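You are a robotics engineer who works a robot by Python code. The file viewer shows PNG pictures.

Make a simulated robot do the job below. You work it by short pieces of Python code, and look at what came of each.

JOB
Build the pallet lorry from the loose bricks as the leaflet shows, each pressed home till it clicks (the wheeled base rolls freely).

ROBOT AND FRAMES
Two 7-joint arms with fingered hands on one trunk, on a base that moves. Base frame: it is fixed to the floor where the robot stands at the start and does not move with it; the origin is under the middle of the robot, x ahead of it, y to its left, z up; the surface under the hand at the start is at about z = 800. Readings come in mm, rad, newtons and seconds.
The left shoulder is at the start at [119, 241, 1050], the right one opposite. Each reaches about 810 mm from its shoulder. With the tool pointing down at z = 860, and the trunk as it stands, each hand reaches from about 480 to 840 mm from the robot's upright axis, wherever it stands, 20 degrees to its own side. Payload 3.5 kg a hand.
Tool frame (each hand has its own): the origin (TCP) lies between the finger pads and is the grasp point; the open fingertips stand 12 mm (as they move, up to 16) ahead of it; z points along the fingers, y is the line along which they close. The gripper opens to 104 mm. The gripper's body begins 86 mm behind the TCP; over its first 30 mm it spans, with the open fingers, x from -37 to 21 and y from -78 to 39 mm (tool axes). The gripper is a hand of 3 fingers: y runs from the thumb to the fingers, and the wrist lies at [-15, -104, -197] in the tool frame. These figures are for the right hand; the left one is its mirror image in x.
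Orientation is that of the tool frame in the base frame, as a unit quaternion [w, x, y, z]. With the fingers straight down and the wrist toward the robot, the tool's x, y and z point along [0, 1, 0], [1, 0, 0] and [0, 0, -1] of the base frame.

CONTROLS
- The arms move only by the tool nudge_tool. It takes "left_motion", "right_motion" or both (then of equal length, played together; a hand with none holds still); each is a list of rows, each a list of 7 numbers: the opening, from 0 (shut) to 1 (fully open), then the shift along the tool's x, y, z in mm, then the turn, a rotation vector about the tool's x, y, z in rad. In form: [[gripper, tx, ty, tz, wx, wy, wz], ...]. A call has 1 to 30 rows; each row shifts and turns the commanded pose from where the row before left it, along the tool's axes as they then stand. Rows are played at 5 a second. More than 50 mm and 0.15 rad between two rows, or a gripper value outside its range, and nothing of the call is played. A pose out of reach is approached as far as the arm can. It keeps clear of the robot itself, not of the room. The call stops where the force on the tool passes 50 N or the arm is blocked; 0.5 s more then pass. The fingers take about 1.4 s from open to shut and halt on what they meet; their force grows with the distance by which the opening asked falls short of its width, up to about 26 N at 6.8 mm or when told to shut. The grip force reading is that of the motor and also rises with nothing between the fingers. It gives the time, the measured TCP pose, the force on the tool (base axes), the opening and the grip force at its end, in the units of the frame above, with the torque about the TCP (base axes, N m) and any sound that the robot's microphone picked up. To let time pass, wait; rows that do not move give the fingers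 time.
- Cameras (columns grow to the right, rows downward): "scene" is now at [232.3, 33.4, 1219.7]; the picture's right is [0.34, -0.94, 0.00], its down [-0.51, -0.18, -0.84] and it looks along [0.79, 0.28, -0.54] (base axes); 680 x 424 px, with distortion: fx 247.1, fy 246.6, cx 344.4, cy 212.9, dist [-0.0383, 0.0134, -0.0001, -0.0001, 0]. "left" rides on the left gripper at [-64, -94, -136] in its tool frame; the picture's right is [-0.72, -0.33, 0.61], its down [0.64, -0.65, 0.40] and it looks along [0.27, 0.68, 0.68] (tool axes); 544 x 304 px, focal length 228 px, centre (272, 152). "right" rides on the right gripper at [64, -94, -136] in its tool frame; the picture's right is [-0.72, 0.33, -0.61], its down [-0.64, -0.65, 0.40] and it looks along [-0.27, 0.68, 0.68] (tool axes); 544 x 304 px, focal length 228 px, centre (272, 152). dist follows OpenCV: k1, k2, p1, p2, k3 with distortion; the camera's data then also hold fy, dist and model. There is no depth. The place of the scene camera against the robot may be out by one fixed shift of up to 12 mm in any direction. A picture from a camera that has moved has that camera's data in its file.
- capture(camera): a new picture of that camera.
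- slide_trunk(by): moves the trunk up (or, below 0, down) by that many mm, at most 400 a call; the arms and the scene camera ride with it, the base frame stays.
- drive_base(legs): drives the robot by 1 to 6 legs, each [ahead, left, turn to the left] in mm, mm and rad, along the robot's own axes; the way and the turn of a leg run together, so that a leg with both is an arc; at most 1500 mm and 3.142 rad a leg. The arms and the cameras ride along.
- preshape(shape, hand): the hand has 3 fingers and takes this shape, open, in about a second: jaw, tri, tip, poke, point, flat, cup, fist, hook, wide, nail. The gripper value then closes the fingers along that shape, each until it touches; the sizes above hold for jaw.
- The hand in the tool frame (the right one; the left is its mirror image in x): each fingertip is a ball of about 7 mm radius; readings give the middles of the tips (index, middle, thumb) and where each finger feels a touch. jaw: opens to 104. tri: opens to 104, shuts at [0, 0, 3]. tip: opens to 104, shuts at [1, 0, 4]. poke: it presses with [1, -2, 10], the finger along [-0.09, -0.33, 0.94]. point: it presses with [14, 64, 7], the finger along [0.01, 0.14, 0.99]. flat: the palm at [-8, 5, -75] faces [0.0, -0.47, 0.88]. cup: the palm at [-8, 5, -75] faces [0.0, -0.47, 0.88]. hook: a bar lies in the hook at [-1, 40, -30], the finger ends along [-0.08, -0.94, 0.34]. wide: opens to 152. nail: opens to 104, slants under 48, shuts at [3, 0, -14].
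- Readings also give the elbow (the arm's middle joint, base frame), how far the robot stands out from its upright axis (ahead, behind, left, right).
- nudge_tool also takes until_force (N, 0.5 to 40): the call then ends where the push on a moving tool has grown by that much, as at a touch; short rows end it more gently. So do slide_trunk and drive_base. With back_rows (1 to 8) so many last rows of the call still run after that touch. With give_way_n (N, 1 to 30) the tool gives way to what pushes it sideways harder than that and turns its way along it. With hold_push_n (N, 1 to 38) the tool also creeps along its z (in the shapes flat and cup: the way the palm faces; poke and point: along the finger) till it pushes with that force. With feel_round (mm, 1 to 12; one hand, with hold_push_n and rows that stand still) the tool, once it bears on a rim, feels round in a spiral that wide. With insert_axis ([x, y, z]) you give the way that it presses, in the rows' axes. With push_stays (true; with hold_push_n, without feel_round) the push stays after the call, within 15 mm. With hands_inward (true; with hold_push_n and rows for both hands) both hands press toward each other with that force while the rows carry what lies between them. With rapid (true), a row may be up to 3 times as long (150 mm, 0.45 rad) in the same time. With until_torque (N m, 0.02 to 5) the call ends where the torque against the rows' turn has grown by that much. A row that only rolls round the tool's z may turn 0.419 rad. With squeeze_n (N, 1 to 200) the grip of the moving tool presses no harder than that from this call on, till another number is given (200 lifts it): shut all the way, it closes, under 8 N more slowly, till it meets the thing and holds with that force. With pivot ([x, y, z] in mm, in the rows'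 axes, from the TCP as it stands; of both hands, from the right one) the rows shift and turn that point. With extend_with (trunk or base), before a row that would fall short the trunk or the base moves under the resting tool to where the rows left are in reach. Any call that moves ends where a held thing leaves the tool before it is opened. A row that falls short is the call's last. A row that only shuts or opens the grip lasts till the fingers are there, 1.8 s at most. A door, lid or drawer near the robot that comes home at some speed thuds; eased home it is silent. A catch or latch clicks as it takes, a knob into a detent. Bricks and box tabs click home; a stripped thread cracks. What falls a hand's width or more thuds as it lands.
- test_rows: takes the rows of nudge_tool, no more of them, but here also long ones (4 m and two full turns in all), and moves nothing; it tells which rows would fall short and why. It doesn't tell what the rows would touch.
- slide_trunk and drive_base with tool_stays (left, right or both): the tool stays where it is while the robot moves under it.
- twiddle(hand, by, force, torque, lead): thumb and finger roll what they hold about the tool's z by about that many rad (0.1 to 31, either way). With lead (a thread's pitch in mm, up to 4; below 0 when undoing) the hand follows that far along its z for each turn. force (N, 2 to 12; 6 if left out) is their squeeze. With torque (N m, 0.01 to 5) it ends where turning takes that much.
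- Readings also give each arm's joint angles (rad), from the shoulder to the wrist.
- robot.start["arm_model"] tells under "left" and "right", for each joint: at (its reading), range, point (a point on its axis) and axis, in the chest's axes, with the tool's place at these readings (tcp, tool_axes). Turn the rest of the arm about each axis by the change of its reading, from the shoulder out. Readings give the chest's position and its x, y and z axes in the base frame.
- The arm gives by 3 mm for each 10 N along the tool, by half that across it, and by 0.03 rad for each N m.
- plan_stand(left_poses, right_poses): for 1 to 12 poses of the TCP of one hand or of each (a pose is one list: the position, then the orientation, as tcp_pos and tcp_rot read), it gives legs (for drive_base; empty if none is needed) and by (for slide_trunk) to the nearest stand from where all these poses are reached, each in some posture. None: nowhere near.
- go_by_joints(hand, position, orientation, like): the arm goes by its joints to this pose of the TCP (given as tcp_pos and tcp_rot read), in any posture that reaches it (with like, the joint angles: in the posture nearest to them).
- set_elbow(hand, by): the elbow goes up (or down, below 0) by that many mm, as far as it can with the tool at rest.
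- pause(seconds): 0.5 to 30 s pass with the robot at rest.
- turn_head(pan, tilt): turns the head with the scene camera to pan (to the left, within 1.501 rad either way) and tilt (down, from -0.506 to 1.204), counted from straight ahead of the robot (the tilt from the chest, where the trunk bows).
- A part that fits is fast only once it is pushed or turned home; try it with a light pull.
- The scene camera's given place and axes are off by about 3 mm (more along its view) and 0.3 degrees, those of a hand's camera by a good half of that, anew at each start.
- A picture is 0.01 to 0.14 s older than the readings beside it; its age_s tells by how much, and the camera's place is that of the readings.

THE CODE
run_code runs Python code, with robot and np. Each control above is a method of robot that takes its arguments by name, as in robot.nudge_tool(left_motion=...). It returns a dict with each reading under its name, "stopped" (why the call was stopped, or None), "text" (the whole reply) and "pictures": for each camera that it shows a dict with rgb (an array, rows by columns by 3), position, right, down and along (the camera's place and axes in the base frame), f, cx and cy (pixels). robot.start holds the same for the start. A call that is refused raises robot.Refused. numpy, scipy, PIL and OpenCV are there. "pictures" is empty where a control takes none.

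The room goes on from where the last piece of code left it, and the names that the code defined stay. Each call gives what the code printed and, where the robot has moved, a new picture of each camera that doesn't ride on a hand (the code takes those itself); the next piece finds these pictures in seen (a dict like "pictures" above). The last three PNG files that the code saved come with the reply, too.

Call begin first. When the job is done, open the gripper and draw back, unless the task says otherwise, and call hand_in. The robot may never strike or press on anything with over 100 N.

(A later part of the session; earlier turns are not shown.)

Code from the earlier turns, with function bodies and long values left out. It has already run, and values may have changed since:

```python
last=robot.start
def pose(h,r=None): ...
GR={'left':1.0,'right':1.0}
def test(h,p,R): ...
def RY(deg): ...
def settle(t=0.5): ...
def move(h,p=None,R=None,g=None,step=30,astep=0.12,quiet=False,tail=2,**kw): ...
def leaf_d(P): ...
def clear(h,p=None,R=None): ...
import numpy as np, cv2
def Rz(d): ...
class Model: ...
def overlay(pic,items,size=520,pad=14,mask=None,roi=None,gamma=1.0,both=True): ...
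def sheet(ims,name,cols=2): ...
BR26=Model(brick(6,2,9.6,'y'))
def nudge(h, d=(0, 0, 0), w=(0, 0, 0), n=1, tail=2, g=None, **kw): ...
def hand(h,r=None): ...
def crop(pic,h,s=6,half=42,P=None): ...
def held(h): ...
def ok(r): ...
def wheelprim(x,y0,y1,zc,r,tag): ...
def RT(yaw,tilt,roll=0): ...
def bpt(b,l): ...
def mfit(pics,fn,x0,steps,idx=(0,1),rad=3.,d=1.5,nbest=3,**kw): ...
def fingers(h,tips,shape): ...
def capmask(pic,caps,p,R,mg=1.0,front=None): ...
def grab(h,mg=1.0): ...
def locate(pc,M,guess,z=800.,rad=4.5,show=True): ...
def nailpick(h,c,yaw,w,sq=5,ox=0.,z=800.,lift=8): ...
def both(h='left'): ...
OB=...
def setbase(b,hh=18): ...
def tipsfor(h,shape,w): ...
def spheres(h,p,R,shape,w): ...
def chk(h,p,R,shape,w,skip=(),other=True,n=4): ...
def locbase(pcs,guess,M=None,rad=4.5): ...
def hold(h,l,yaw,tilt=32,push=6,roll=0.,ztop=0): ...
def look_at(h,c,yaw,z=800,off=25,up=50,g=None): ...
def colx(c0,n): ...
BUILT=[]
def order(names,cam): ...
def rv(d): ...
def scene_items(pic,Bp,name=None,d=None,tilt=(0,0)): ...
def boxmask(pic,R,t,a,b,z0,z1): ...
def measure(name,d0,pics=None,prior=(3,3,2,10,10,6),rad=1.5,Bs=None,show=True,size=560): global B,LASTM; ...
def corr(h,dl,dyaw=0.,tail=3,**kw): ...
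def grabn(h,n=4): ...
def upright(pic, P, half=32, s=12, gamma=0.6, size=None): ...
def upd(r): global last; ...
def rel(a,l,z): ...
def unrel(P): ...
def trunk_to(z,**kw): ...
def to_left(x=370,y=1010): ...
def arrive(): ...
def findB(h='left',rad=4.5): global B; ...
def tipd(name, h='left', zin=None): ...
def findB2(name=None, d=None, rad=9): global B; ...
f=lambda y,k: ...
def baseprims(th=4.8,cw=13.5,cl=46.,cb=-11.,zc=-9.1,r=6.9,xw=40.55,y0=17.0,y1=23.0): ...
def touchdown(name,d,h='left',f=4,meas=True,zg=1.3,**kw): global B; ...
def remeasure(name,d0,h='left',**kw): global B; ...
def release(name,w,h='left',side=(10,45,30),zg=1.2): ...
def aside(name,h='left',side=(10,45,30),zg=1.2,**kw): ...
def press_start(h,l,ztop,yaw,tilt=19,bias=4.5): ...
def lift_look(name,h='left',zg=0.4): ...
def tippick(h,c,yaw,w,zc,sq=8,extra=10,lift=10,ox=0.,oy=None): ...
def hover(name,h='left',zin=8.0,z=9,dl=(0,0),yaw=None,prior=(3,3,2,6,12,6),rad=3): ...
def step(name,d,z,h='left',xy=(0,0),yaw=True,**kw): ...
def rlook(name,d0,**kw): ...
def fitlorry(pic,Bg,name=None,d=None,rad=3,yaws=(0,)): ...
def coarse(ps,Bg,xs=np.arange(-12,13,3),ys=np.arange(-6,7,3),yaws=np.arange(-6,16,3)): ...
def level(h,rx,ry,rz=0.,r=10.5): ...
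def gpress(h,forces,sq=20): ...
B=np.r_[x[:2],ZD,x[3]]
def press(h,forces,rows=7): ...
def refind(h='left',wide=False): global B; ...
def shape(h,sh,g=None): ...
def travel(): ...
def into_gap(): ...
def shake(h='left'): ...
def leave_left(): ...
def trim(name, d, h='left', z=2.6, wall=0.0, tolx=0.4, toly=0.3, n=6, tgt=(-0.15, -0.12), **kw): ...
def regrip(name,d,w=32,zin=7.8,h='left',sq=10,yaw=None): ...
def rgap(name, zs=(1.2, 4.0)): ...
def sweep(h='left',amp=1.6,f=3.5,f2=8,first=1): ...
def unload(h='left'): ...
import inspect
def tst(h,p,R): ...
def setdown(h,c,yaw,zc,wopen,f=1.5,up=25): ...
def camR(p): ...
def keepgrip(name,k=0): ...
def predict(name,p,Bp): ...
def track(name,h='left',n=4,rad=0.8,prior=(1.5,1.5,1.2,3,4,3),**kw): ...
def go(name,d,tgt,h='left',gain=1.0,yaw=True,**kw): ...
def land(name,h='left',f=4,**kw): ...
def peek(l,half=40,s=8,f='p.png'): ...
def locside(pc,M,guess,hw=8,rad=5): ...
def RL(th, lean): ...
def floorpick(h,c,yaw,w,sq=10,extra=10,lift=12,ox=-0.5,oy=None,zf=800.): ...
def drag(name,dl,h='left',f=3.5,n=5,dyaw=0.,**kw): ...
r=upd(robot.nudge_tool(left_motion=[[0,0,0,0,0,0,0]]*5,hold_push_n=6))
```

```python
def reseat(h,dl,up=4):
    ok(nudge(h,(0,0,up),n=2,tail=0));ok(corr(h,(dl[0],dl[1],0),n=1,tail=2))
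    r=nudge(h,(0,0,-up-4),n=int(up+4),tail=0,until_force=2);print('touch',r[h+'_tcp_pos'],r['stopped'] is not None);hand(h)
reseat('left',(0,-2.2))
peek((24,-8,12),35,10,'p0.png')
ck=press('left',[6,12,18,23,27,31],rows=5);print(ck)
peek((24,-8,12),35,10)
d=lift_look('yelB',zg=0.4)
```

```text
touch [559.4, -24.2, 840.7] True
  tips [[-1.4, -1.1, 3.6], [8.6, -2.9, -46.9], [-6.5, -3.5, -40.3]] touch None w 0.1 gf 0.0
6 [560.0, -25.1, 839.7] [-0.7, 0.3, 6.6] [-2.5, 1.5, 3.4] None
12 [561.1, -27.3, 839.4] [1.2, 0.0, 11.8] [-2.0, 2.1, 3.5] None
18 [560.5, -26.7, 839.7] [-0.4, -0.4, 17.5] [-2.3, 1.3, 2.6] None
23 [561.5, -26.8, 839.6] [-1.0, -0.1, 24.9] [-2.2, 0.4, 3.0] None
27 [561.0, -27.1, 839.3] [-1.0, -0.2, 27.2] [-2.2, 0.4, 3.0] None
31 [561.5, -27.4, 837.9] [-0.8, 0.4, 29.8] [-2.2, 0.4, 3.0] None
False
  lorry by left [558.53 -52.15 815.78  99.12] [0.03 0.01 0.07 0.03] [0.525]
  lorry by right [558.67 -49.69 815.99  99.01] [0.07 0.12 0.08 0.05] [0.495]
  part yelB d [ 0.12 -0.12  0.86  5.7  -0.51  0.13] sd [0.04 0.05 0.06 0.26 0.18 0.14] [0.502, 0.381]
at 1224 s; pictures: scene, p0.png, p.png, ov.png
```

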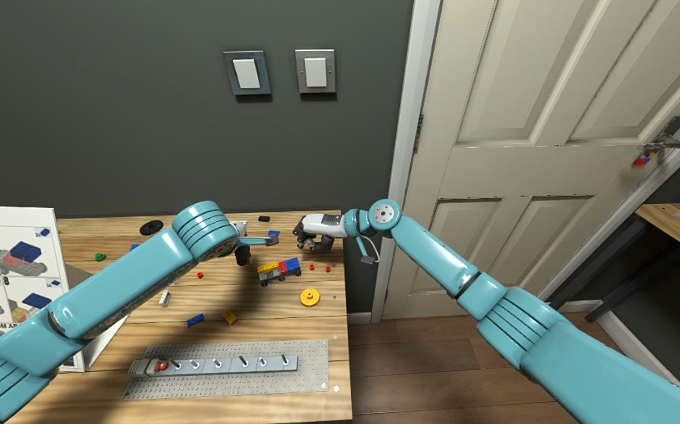

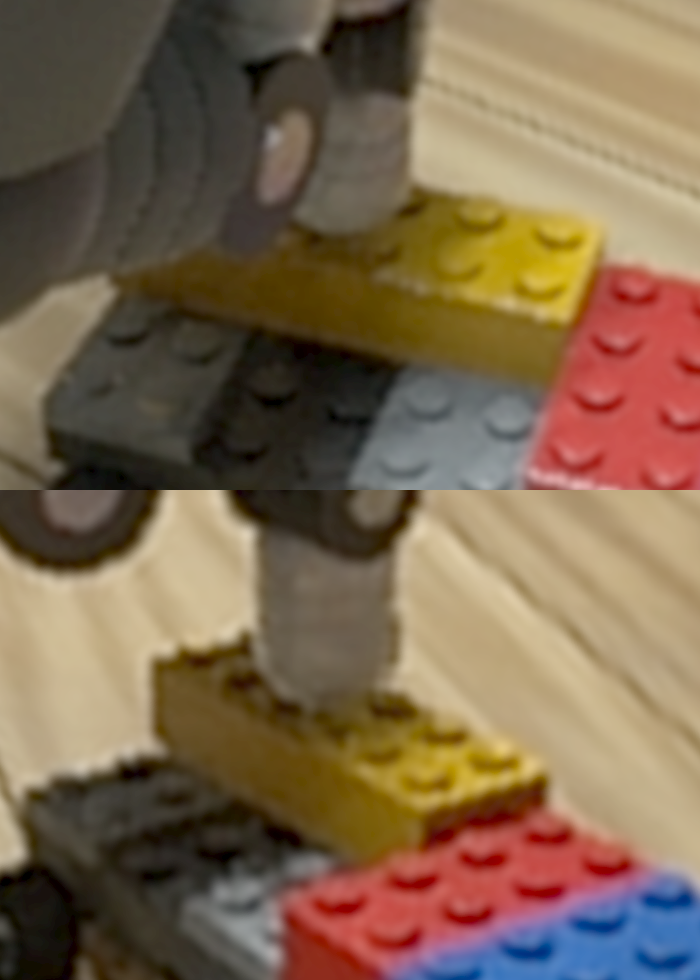

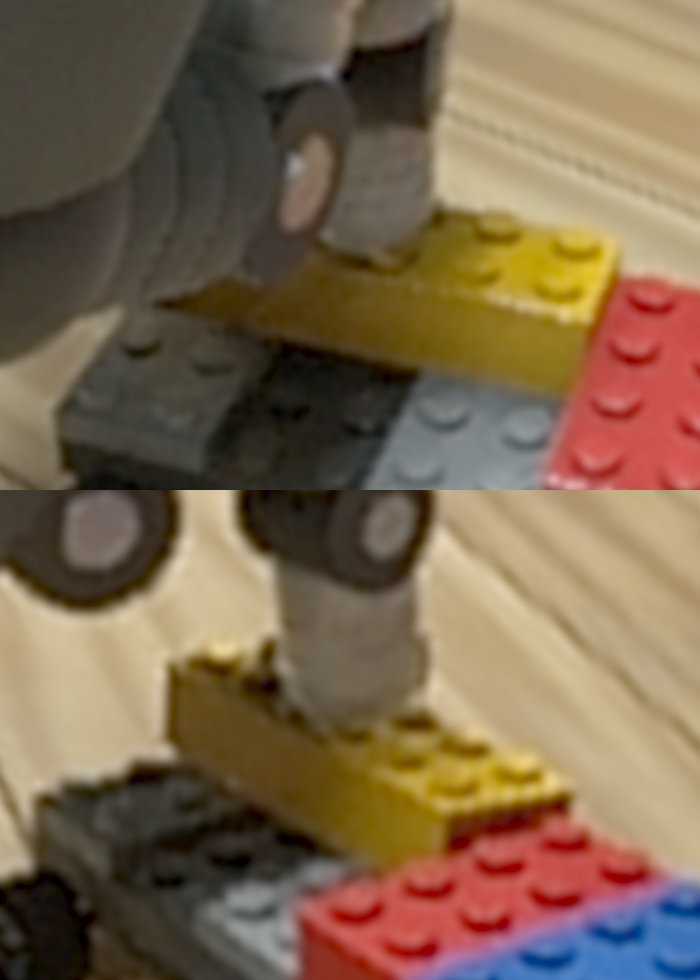

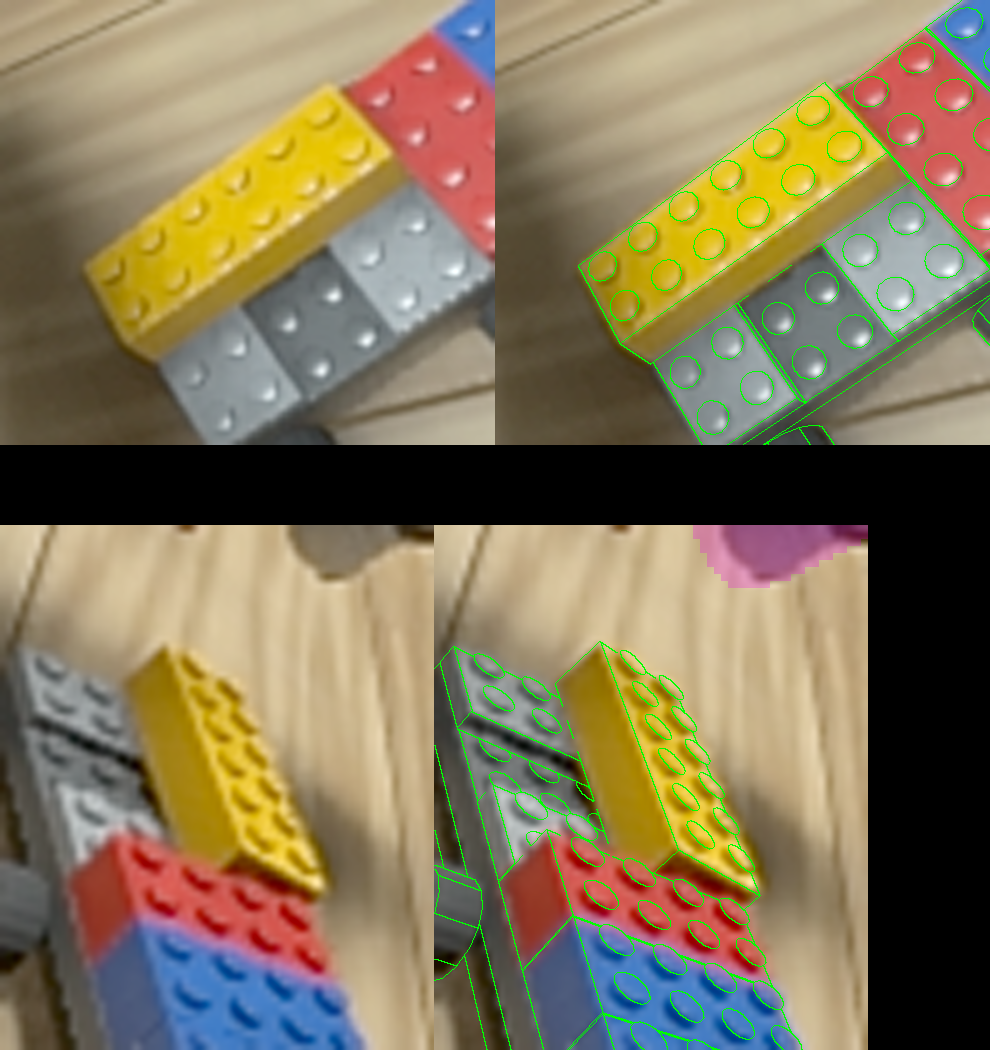

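```python
press_start('left',(24,-6.0),12.8+1.4+1.7,B[3]-90)
peek((24,-8,12),35,10,'p0.png')
ck=press('left',[6,12,18,23,27,31],rows=5);print(ck)
peek((24,-8,12),35,10)
d=lift_look('yelB',zg=0.3)
```

```text
chk left [(65.7, 'ygear'), (68.9, 'otherhand'), (84.1, 'motor'), (89.3, 'bush1')]
touch [556.9, -25.1, 840.6] True
  tips [[-3.0, -1.1, 1.8], [8.6, -2.9, -46.9], [-6.5, -3.5, -40.3]] touch [[-1.0, -2.2, 8.3], None, None] w 0.1 gf 0.1
6 [556.3, -26.1, 839.0] [-1.3, 0.4, 4.9] [-1.7, 1.6, 2.9] None
12 [557.0, -25.7, 837.2] [-0.1, -0.9, 11.1] [-2.0, 0.3, 2.6] None
18 [556.8, -27.0, 836.4] [-2.0, -0.7, 18.0] [-2.5, -1.3, 2.2] None
   !!! 1234.5 heard: click
23 [555.3, -26.6, 837.9] [-5.9, -1.3, 22.3] [-1.8, -0.4, 3.6] None
True
  lorry by left [559.68 -51.63 815.08  98.56] [0.03 0.02 0.06 0.03] [0.521]
  lorry by right [559.92 -48.14 815.58  98.48] [0.07 0.12 0.08 0.06] [0.495]
  part yelB d [ 0.09 -0.34  0.21 -1.25 -0.38 -0.08] sd [0.04 0.05 0.06 0.28 0.18 0.13] [0.518, 0.4]
at 1238 s; pictures: scene, p0.png, p.png, ov.png
```

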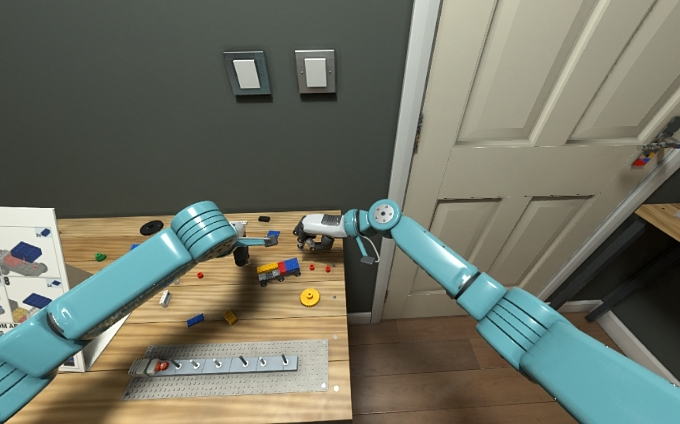

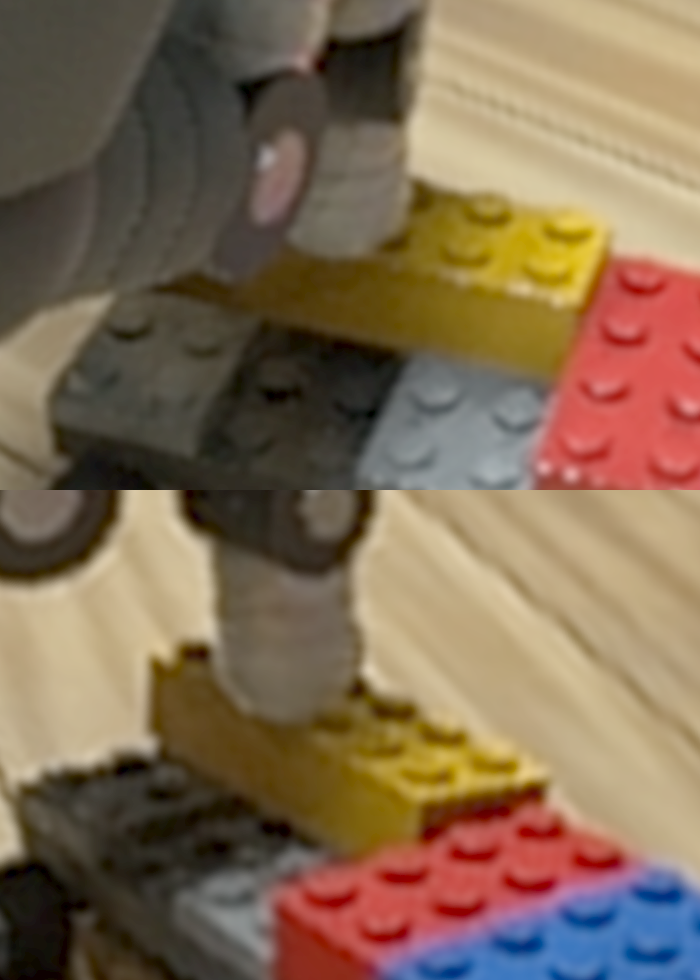

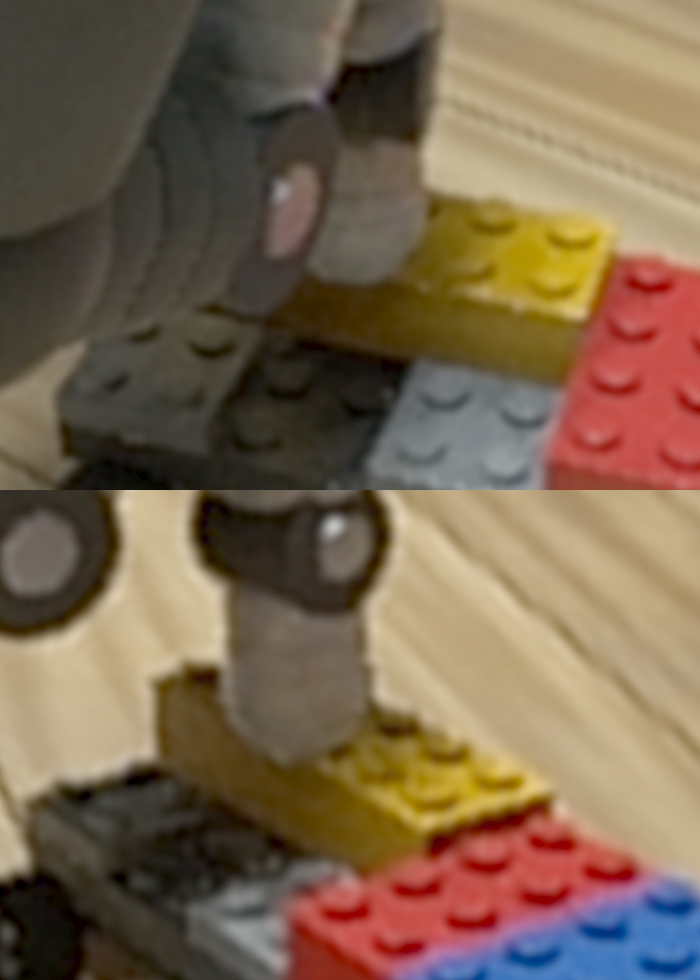

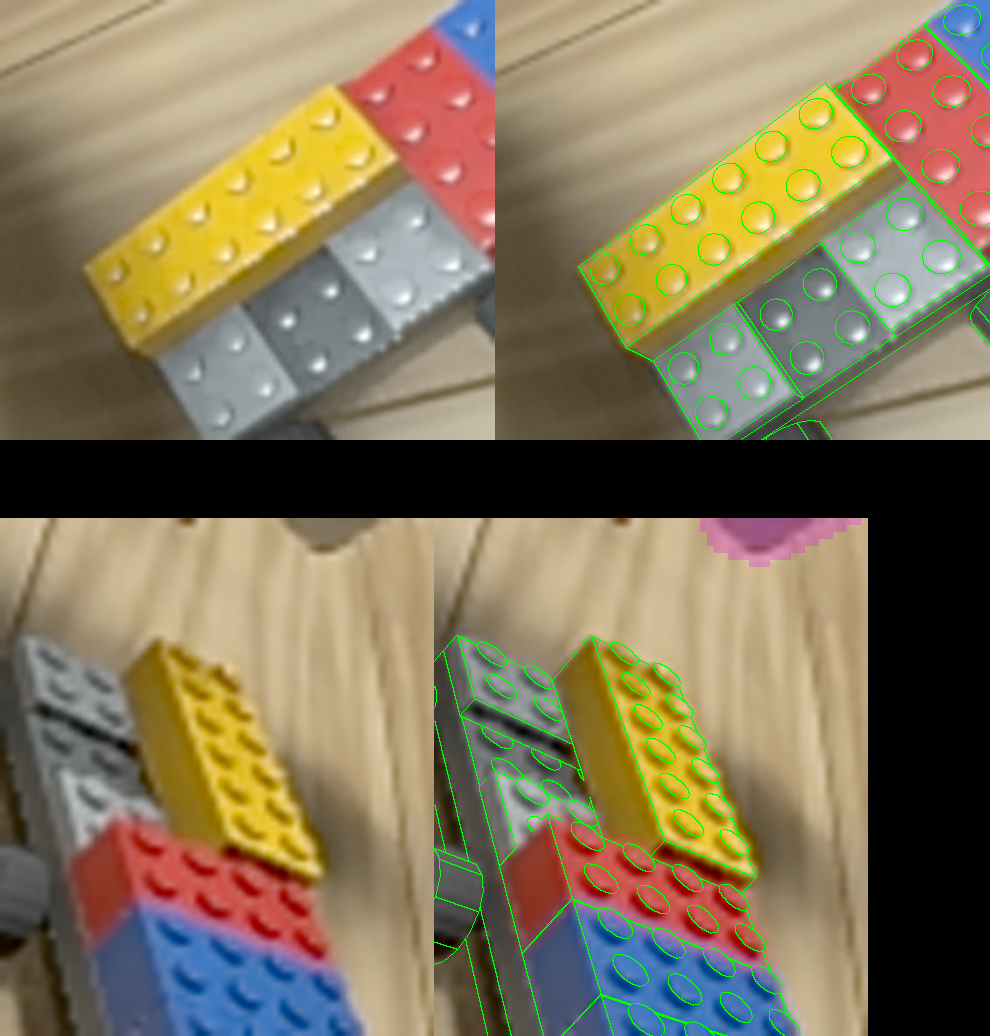

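```python
BUILT.append('yelB');setbase(B,hh=31)
OBS=(pose('right')[0].copy(),pose('right')[1].copy())
ok(nudge('right',(-20,-70,10),n=3))
ok(nudge('left',(0,0,15),n=2,tail=0));shape('left','tip',g=58/104)
travel()
```

```text
[ 244.47  356.83 1359.4 ]
[ 234.47  281.93 1316.8 ] [640.0, 240.0, 337.0, 452.0] [597.1, 3.9, 1170.4] [446.6, -346.5, 1524.8]
at 1258 s; pictures: scene
```

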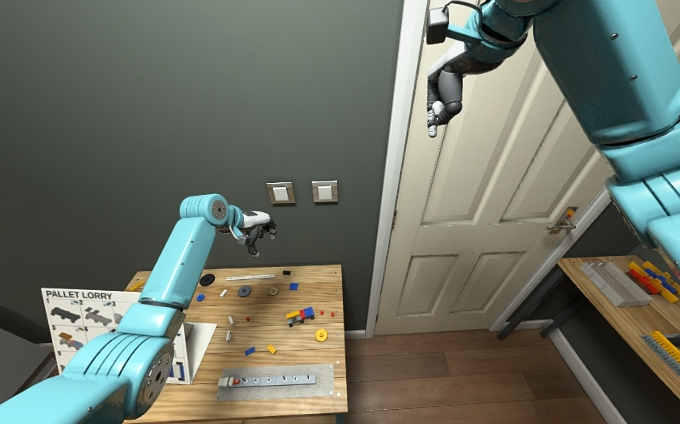

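```python
print(unrel(last['right_elbow']))
try: upd(robot.set_elbow(hand='right',by=-50.))
except Exception as e: print(e)
print(unrel(last['right_elbow']),last['stands out'])
into_gap();print(last['left_tcp_pos'],last['left_elbow'],last['chest position'])
pc=grab('left');sheet([pc['rgb']],'ov.png',1)
```

```text
[ 292.12 -378.   1532.1 ]
[ 294.72 -368.59 1524.3 ] [640.0, 240.0, 337.0, 443.0]
base [-72.6, 60.8, -0.153] None
base [57.0, 1054.6, -1.169] None
base [370.2, 1010.9, -1.126] None
left (wall,leaflet) {'tcp': (122, 185), 'wrist': (121, 334), 'cam': (198, 249), 'fore': (165, 316), 'elbow': (252, 360)}
left (wall,leaflet) {'tcp': (130, 178), 'wrist': (124, 332), 'cam': (201, 246), 'fore': (166, 316), 'elbow': (251, 363)}
left (wall,leaflet) {'tcp': (129, 156), 'wrist': (123, 205), 'cam': (201, 107), 'fore': (159, 196), 'elbow': (232, 289)}
left (wall,leaflet) {'tcp': (129, 218), 'wrist': (123, 147), 'cam': (201, 82), 'fore': (153, 158), 'elbow': (214, 289)}
[788.4, 561.1, 885.8] [766.3, 936.8, 1023.5] [384.2, 977.4, 1249.1]
at 1278 s; pictures: scene, ov.png
```

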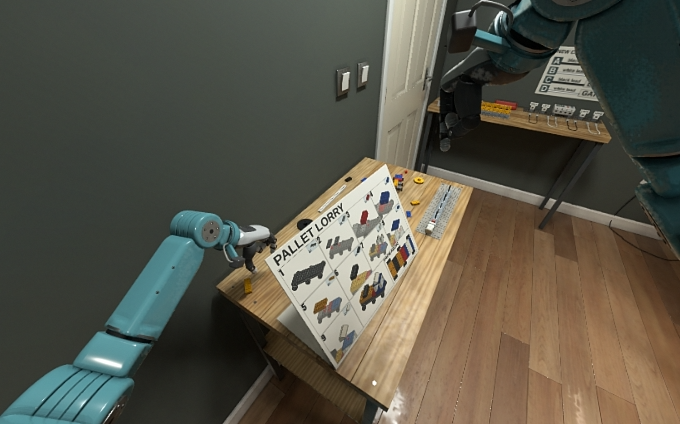

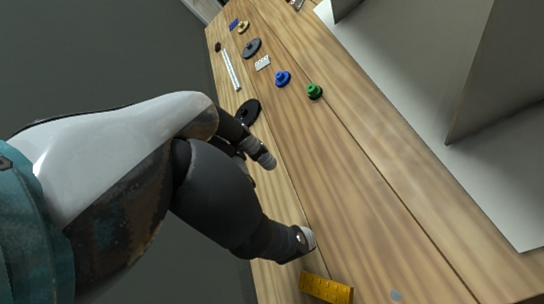

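```python
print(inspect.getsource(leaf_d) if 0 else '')
for th,ln in[(-46,0),(-46,10),(-46,20),(-70,0)]:
    R=RL(th,ln)
    for z in(812,855):
        p=np.array([829,607,z]);print(th,ln,z,end=' ');clear('left',p,R)
    print(test('left',(829,607,812),R)['text'].split('\n')[0][:250])
```

```text
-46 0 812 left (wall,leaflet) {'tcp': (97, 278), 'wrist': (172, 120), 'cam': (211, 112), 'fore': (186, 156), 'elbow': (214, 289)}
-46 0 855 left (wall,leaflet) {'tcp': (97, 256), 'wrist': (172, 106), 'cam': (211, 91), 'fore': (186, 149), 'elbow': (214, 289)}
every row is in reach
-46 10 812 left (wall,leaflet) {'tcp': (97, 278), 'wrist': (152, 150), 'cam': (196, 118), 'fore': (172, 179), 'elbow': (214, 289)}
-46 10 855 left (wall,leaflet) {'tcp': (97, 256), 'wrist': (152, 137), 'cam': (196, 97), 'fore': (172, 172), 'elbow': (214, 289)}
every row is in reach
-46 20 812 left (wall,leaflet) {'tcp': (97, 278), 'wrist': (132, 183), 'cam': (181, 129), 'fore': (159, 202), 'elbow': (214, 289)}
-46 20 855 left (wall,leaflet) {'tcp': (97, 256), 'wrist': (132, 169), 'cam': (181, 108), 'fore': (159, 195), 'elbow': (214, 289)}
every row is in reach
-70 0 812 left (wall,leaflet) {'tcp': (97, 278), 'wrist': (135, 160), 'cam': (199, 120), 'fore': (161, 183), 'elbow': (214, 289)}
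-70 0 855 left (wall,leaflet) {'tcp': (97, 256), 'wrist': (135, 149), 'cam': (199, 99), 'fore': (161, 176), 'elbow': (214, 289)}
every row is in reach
at 1278 s; pictures: scene
```

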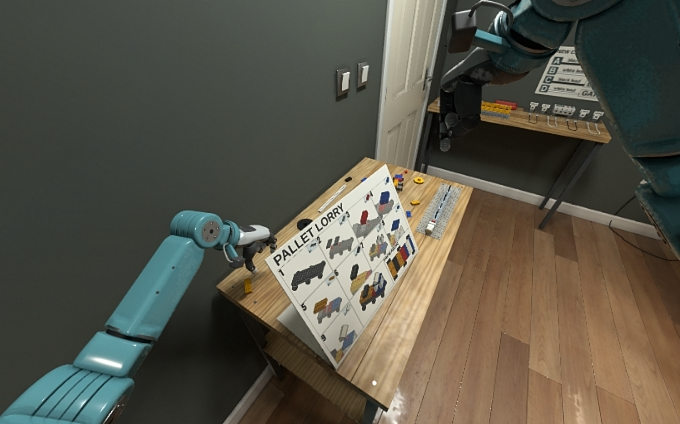

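```python
ok(move('left',(826,600,862),RY(-72),quiet=True,step=15,astep=0.08));clear('left');print(last['left_elbow'])
pc=look_at('left',(829,607),-50,up=45,off=15)
x,ov=locate(pc,BR26,[829,607,-46],rad=8);sheet([ov],'ov.png',1);print(last['left_elbow'])
```

```text
left (wall,leaflet) {'tcp': (99, 251), 'wrist': (134, 146), 'cam': (200, 94), 'fore': (166, 179), 'elbow': (231, 317)}
[754.3, 970.9, 996.0]
left (wall,leaflet) {'tcp': (86, 270), 'wrist': (156, 129), 'cam': (200, 103), 'fore': (190, 168), 'elbow': (256, 308)}
loc [828.71 606.67 -45.81] [0.03 0.03 0.12] [0.432]
[729.0, 970.5, 985.6]
at 1281 s; pictures: scene, ov.png
```

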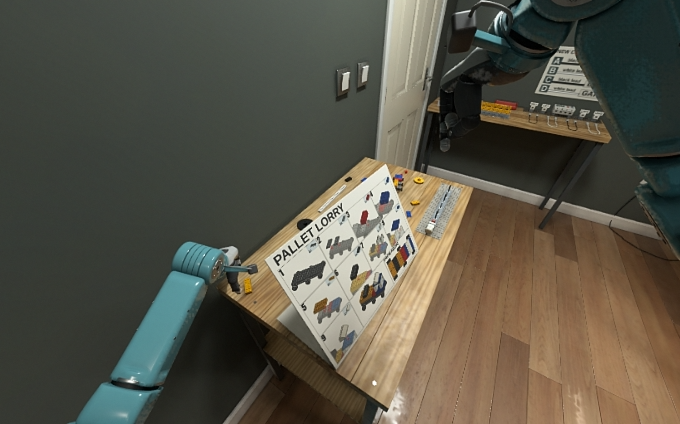

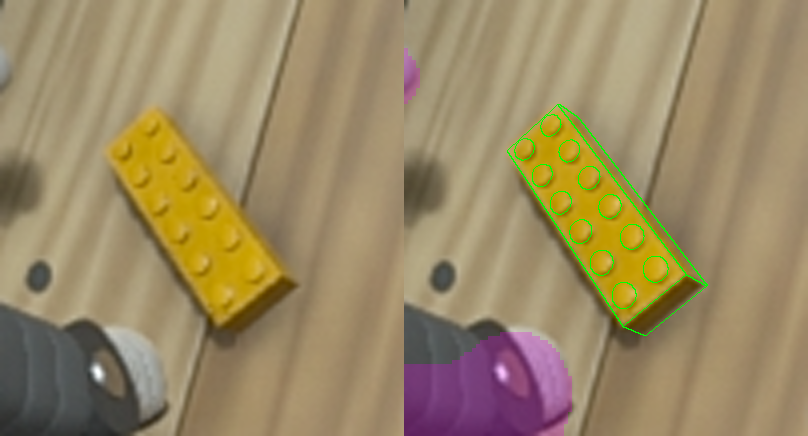

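```python
ye2=x.copy()
floorpick('left',ye2[:2],ye2[2],48,sq=9)
def ingrip(M,Rm,t0,h='left'):
    pc=grabn(h,3);p,R=pc['tcp'],pc['R']
    f=lambda y,_:(pc,[(M,R@rv(y[3:6])@Rm,p+R@(np.array(t0)+y[:3]))])
    x,sd,co=mfit([pc],f,np.zeros(6),[.3,.3,.3,1.5,1.5,1],rad=2,prior=(3,3,2,4,4,4));print('in grip',x,sd,co)
    return x,overlay(pc,f(x,0)[1],pad=20,mask=pc['mask'],gamma=0.7)
Rm=np.array([[0,1,0],[1,0,0],[0,0,-1.]]).T
x1,o1=ingrip(BR26,Rm,(-1.5,1.5,12))
shake();clear('left')
x2,o2=ingrip(BR26,Rm,(-1.5,1.5,12));sheet([o1,o2],'p.png',1)
```

```text
floor [827.6, 607.7, 812.3] True want [828.3 607.8 811.8]
  tips [[-0.4, 36.1, 3.6], [8.6, -2.9, -46.9], [0.4, -36.9, 2.8]] touch [[-2.7, 39.3, 11.3], None, None] w 58.2 gf 0.0
shut [827.7, 607.5, 812.6] [-0.7, -0.5, 0.4] None
  tips [[0.1, 27.9, 4.5], [8.5, -2.5, -55.3], [-0.8, -29.5, 2.4]] touch [[-0.8, 24.6, 4.5], None, [0.1, -24.3, 2.8]] w 42.8 gf 9.1
lift [828.4, 607.0, 823.2] None
  tips [[0.1, 27.9, 4.5], [9.0, -3.0, -58.1], [-0.8, -29.5, 2.4]] touch [[0.7, 24.3, 3.5], None, [-0.2, -24.5, 3.4]] w 43.0 gf 9.3
in grip [ 3.2   2.39  2.83 -1.12  2.27  0.1 ] [0.14 0.23 0.27 0.42 0.49 0.22] [0.638]
None
  tips [[0.1, 27.9, 4.5], [9.0, -3.0, -58.1], [-0.8, -29.5, 2.4]] touch [[0.2, 24.2, 3.9], None, [0.2, -23.4, 3.2]] w 43.0 gf 8.7
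left (wall,leaflet) {'tcp': (99, 271), 'wrist': (173, 116), 'cam': (212, 105), 'fore': (205, 154), 'elbow': (268, 298)}
in grip [ 3.18  2.28  3.06 -1.31  2.15  0.04] [0.17 0.28 0.34 0.43 0.49 0.22] [0.625]
at 1299 s; pictures: scene, ov.png, p.png
```

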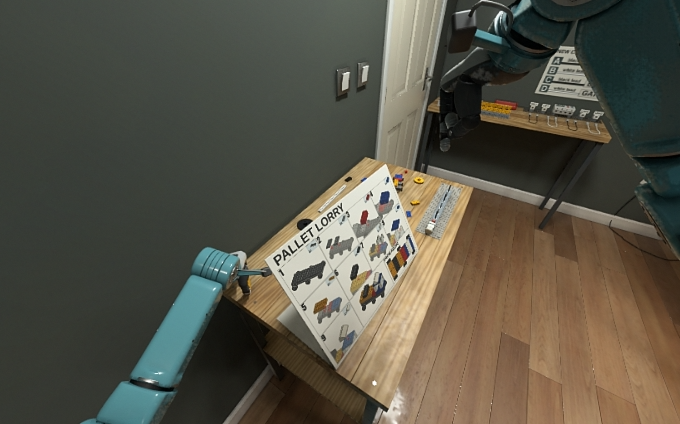

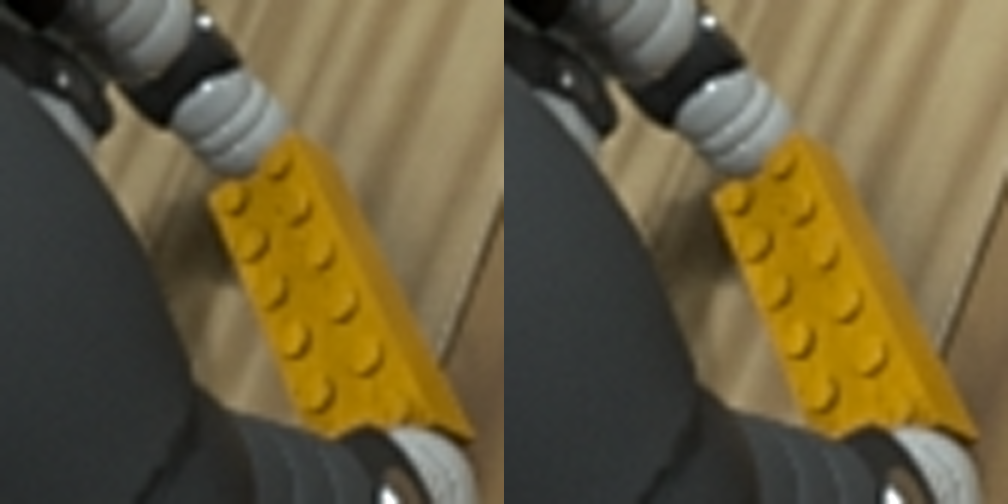

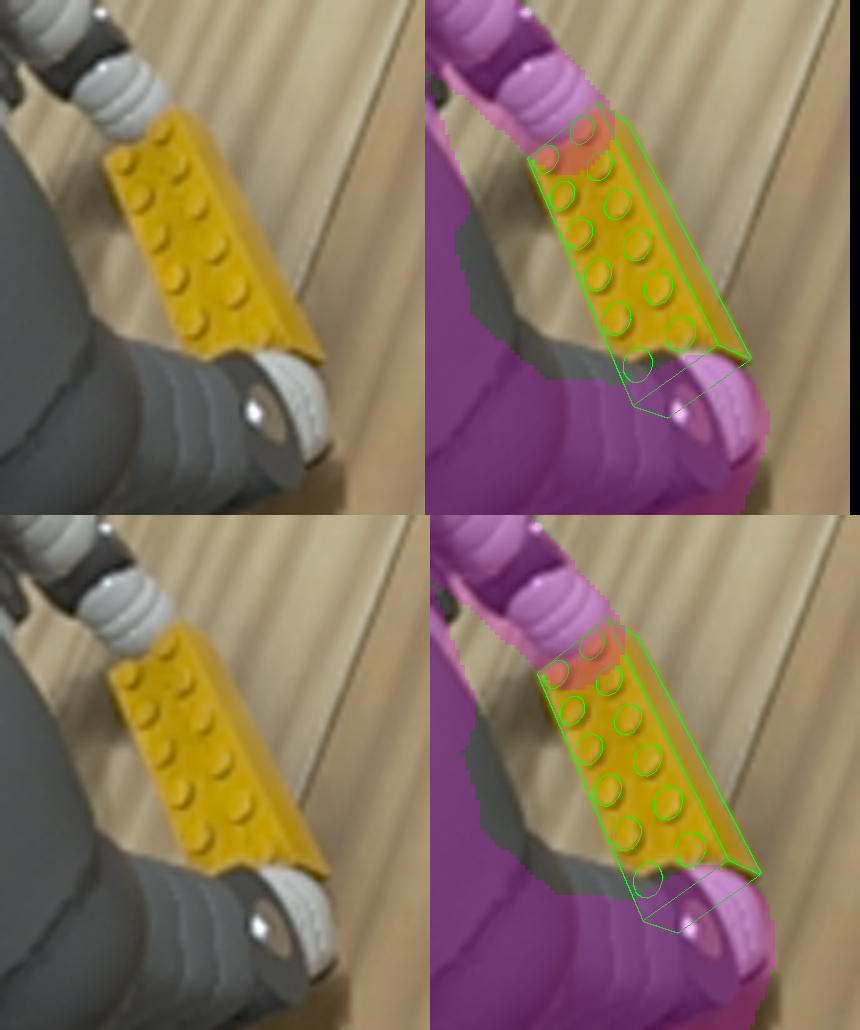

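```python
a0=crop(grabn('left',2),'left',half=50,s=5).astype(np.uint8)
ok(nudge('left',(0,0,-7),n=3,tail=0))
r=nudge('left',(0,0,-9),n=12,tail=0,until_force=2);print(r['left_tcp_pos'],r['stopped'] is not None);assert r['left_tcp_pos'][2]<814
nudge('left',(0,0,0.5),g=55/104,tail=2)
R=pose('left')[1];ok(nudge('left',(0,0,1),w=R@np.array([-np.radians(2.2),0,0]),n=2,tail=1))
r=nudge('left',(0,0,-6),n=10,tail=0,until_force=2.5)
r=upd(robot.nudge_tool(left_motion=[[GR['left'],0,0,0,0,0,0]]*4,hold_push_n=4));print(r['left_tcp_pos'],r['left_ft_force']);hand('left')
GR['left']=0.
r=upd(robot.nudge_tool(left_motion=[[0]*7]*3,squeeze_n=9));print(r['left_tcp_pos'],r['left_ft_force']);hand('left')
ok(nudge('left',(0,0,12),n=3));hand('left')
x3,o3=ingrip(BR26,Rm,(-1.5,1.5,12))
a1=crop(grabn('left',2),'left',half=50,s=5).astype(np.uint8)
shake();settle(10);hand('left');x4,o4=ingrip(BR26,Rm,(-1.5,1.5,12))
sheet([a0,a1,crop(grabn('left',2),'left',half=50,s=5).astype(np.uint8)],'ov.png',3)
```

```text
[828.5, 608.9, 812.3] True
[828.2, 607.7, 812.4] [0.7, 1.2, 6.0]
  tips [[-0.5, 33.9, 4.2], [8.8, -4.0, -47.5], [-0.4, -36.3, 3.5]] touch [None, None, [-3.2, -39.5, 10.8]] w 54.9 gf 0.0
[828.3, 608.2, 811.9] [-0.9, 1.4, 5.5]
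  tips [[-0.2, 24.4, 4.3], [9.6, -3.9, -55.7], [1.2, -33.2, 2.8]] touch [[0.5, 19.0, 4.0], None, [-0.7, -30.8, 6.0]] w 41.2 gf 8.8
  tips [[-0.8, 17.3, 3.4], [8.8, -2.8, -58.0], [-0.7, -24.2, 2.1]] touch [[3.3, 18.5, 10.4], None, [-0.6, -18.7, 3.7]] w 27.5 gf 8.5
in grip [ 0.61  2.84  6.63 13.07  4.66 -0.47] [0.21 0.35 0.47 0.38 0.61 0.26] [0.738]
None
  tips [[0.3, 18.2, 3.6], [9.4, -2.7, -58.5], [-1.3, -23.9, 4.1]] touch [[3.7, 17.9, 11.1], None, [-1.2, -19.2, 3.9]] w 26.1 gf 8.6
  tips [[0.3, 18.2, 3.6], [9.4, -2.7, -58.5], [-1.3, -23.9, 4.1]] touch [[3.3, 18.2, 11.7], None, [-0.9, -19.0, 4.0]] w 26.1 gf 8.7
in grip [ 0.19  1.62  5.01 11.78  4.51 -1.88] [0.27 0.46 0.57 0.58 0.8  0.35] [0.81]
at 1330 s; pictures: scene, ov.png
```

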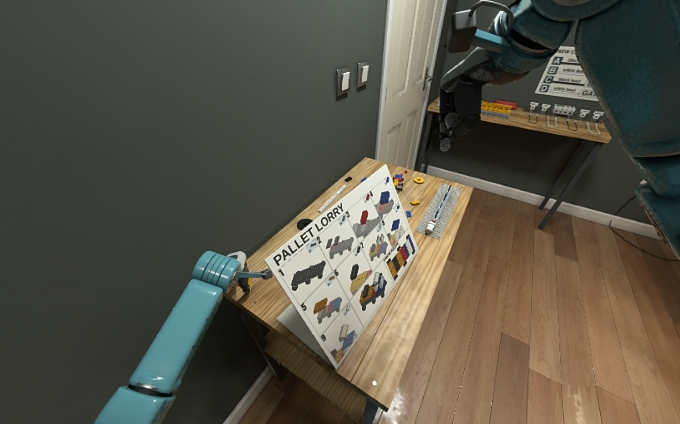

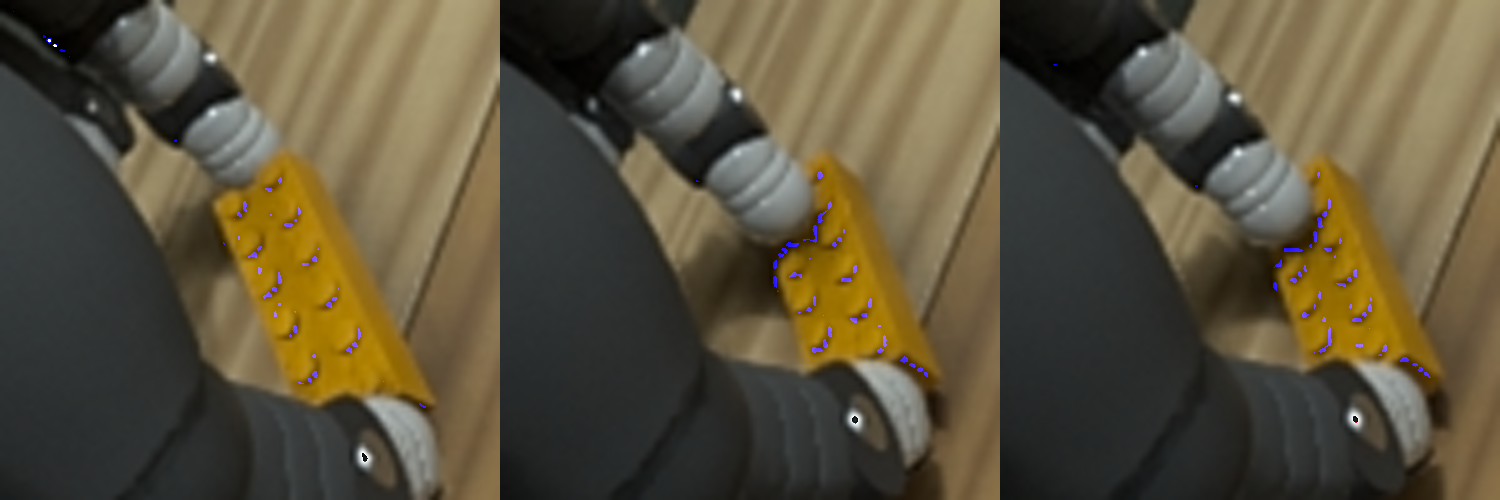

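```python
r=nudge('left',(0,0,-16),n=16,tail=0,until_force=2);print(r['left_tcp_pos'],r['stopped'] is not None)
nudge('left',(0,0,1),g=58/104,tail=3);ok(nudge('left',(0,0,30),n=3,tail=0))
pc=look_at('left',(829,607),-50,up=45,off=15)
x,ov=locate(pc,BR26,[829,607,-46],rad=8);sheet([ov],'p.png',1)
```

```text
[828.6, 606.9, 822.8] True
left (wall,leaflet) {'tcp': (85, 271), 'wrist': (155, 129), 'cam': (198, 105), 'fore': (188, 169), 'elbow': (254, 313)}
loc [833.25 602.32 -45.17] [0.04 0.03 0.13] [0.449]
at 1334 s; pictures: scene, p.png
```

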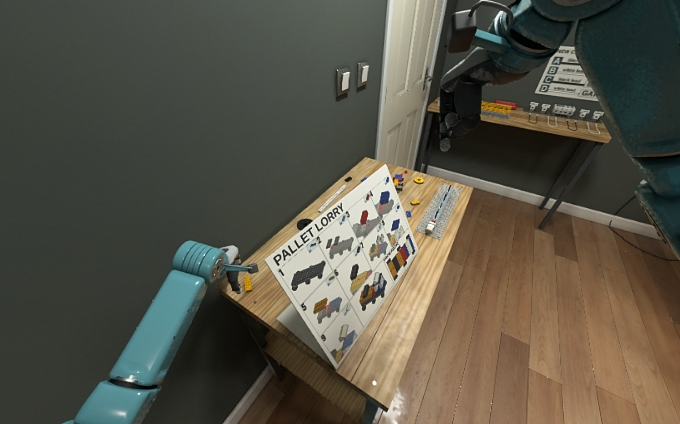

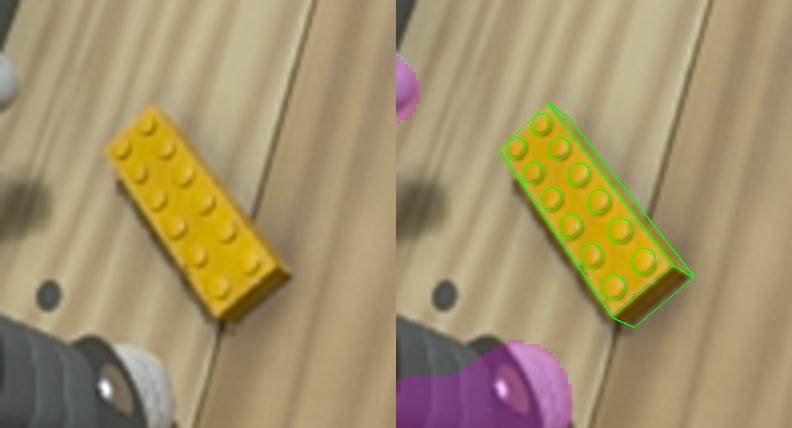

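```python
ye2=x.copy()
floorpick('left',ye2[:2],ye2[2],48,sq=8)
def c8(h,half=50,s=5): return np.clip(crop(grabn(h,2),h,half=half,s=s),0,255).astype(np.uint8)
x1,o1=ingrip(BR26,Rm,(1.5,3.8,14.8));a1=c8('left')
shake();shake();settle(12);hand('left');x2,o2=ingrip(BR26,Rm,(1.5,3.8,14.8))
sheet([a0,a1,c8('left')],'ov.png',3)
```

```text
floor [833.4, 603.8, 812.0] True want [832.83 603.45 811.8 ]
  tips [[-0.6, 36.7, 2.8], [8.9, -4.3, -46.7], [0.0, -36.8, 2.5]] touch None w 57.7 gf 0.1
shut [833.6, 603.8, 812.4] [-0.4, 0.5, 1.1] None
  tips [[0.7, 26.8, 3.7], [8.6, -3.4, -53.6], [-0.1, -31.3, 2.1]] touch [[-0.9, 23.1, 4.9], None, [0.0, -26.3, 3.5]] w 42.1 gf 7.7
lift [833.6, 603.1, 822.7] None
  tips [[0.7, 26.8, 3.7], [8.1, -3.4, -59.3], [-0.1, -31.3, 2.1]] touch [[0.2, 21.9, 3.8], None, [-0.2, -24.3, 3.0]] w 42.1 gf 7.9
in grip [-2.02 -1.73  0.05 -1.69  2.19  0.35] [0.15 0.28 0.31 0.45 0.45 0.23] [0.649]
None
  tips [[0.7, 26.8, 3.7], [8.1, -3.4, -59.3], [-0.1, -31.3, 2.1]] touch [[-0.4, 23.6, 3.5], None, [-0.4, -24.7, 3.0]] w 41.7 gf 7.7
None
  tips [[0.7, 26.8, 3.7], [8.1, -3.4, -59.3], [0.0, -30.3, 3.5]] touch [[0.7, 22.9, 3.8], None, [0.1, -25.8, 2.8]] w 41.9 gf 7.9
  tips [[0.7, 26.8, 3.7], [8.1, -3.4, -59.3], [0.0, -30.3, 3.5]] touch [[0.1, 22.3, 3.9], None, [-0.2, -26.9, 3.0]] w 41.9 gf 8.1
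in grip [-1.82 -2.14  0.01 -1.44  2.42  0.62] [0.15 0.27 0.31 0.41 0.43 0.2 ] [0.615]
at 1373 s; pictures: scene, ov.png
```

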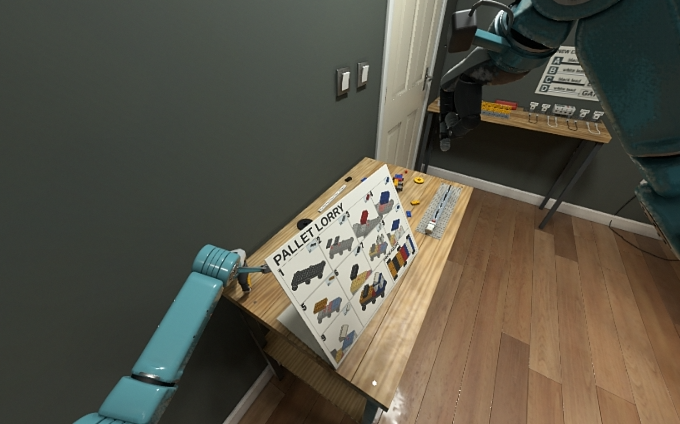

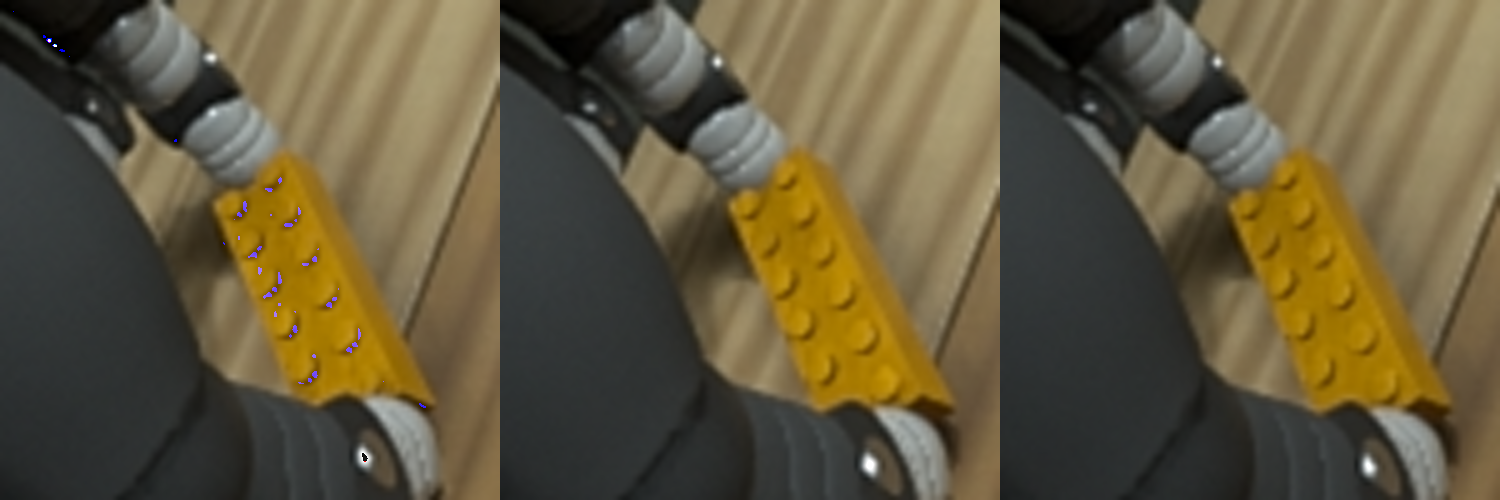

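```python
ok(nudge('left',(0,0,25),n=3,tail=0));ok(move('left',(815,585,868),RY(-75),quiet=True,step=15,astep=0.1));clear('left')
del OB['yel4']
leave_left();a2=c8('left')
arrive();sheet([a1,a2,c8('left')],'ov.png',3)
```

```text
left (wall,leaflet) {'tcp': (107, 243), 'wrist': (137, 138), 'cam': (205, 87), 'fore': (166, 167), 'elbow': (223, 307)}
left (wall,leaflet) {'tcp': (122, 223), 'wrist': (117, 154), 'cam': (194, 88), 'fore': (147, 165), 'elbow': (207, 292)}
  tips [[0.7, 26.8, 3.7], [8.1, -3.4, -59.3], [0.3, -30.6, 2.6]] touch [[-0.4, 21.7, 3.5], None, [0.1, -26.4, 3.4]] w 42.1 gf 7.6
[796.0, 564.8, 1171.7]
base [47.4, 1068.5, -0.162] None
base [-61.2, 36.5, -0.157] None
base [-61.2, -86.0, -0.154] None
base [-15.1, -82.0, -0.146] None
  tips [[0.7, 26.8, 3.7], [8.1, -3.4, -59.3], [-0.9, -30.9, 3.3]] touch [[0.3, 22.3, 3.9], None, [0.5, -25.2, 2.5]] w 41.7 gf 8.2
[587.0, 19.2, 1172.7]
left (wall,leaflet) {'tcp': (238, 266), 'wrist': (322, 344), 'cam': (351, 343), 'fore': (411, 338), 'elbow': (588, 396)}
  tips [[0.7, 26.8, 3.7], [8.1, -3.4, -59.3], [-0.9, -30.9, 3.3]] touch [[0.1, 22.0, 4.4], None, [-0.9, -25.4, 3.1]] w 41.7 gf 7.6
[590.0, 19.2, 895.5] [326.5, 290.9, 1038.7]
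left (wall,leaflet) {'tcp': (235, 282), 'wrist': (318, 171), 'cam': (348, 246), 'fore': (392, 138), 'elbow': (540, 186)}
at 1403 s; pictures: scene, ov.png
```

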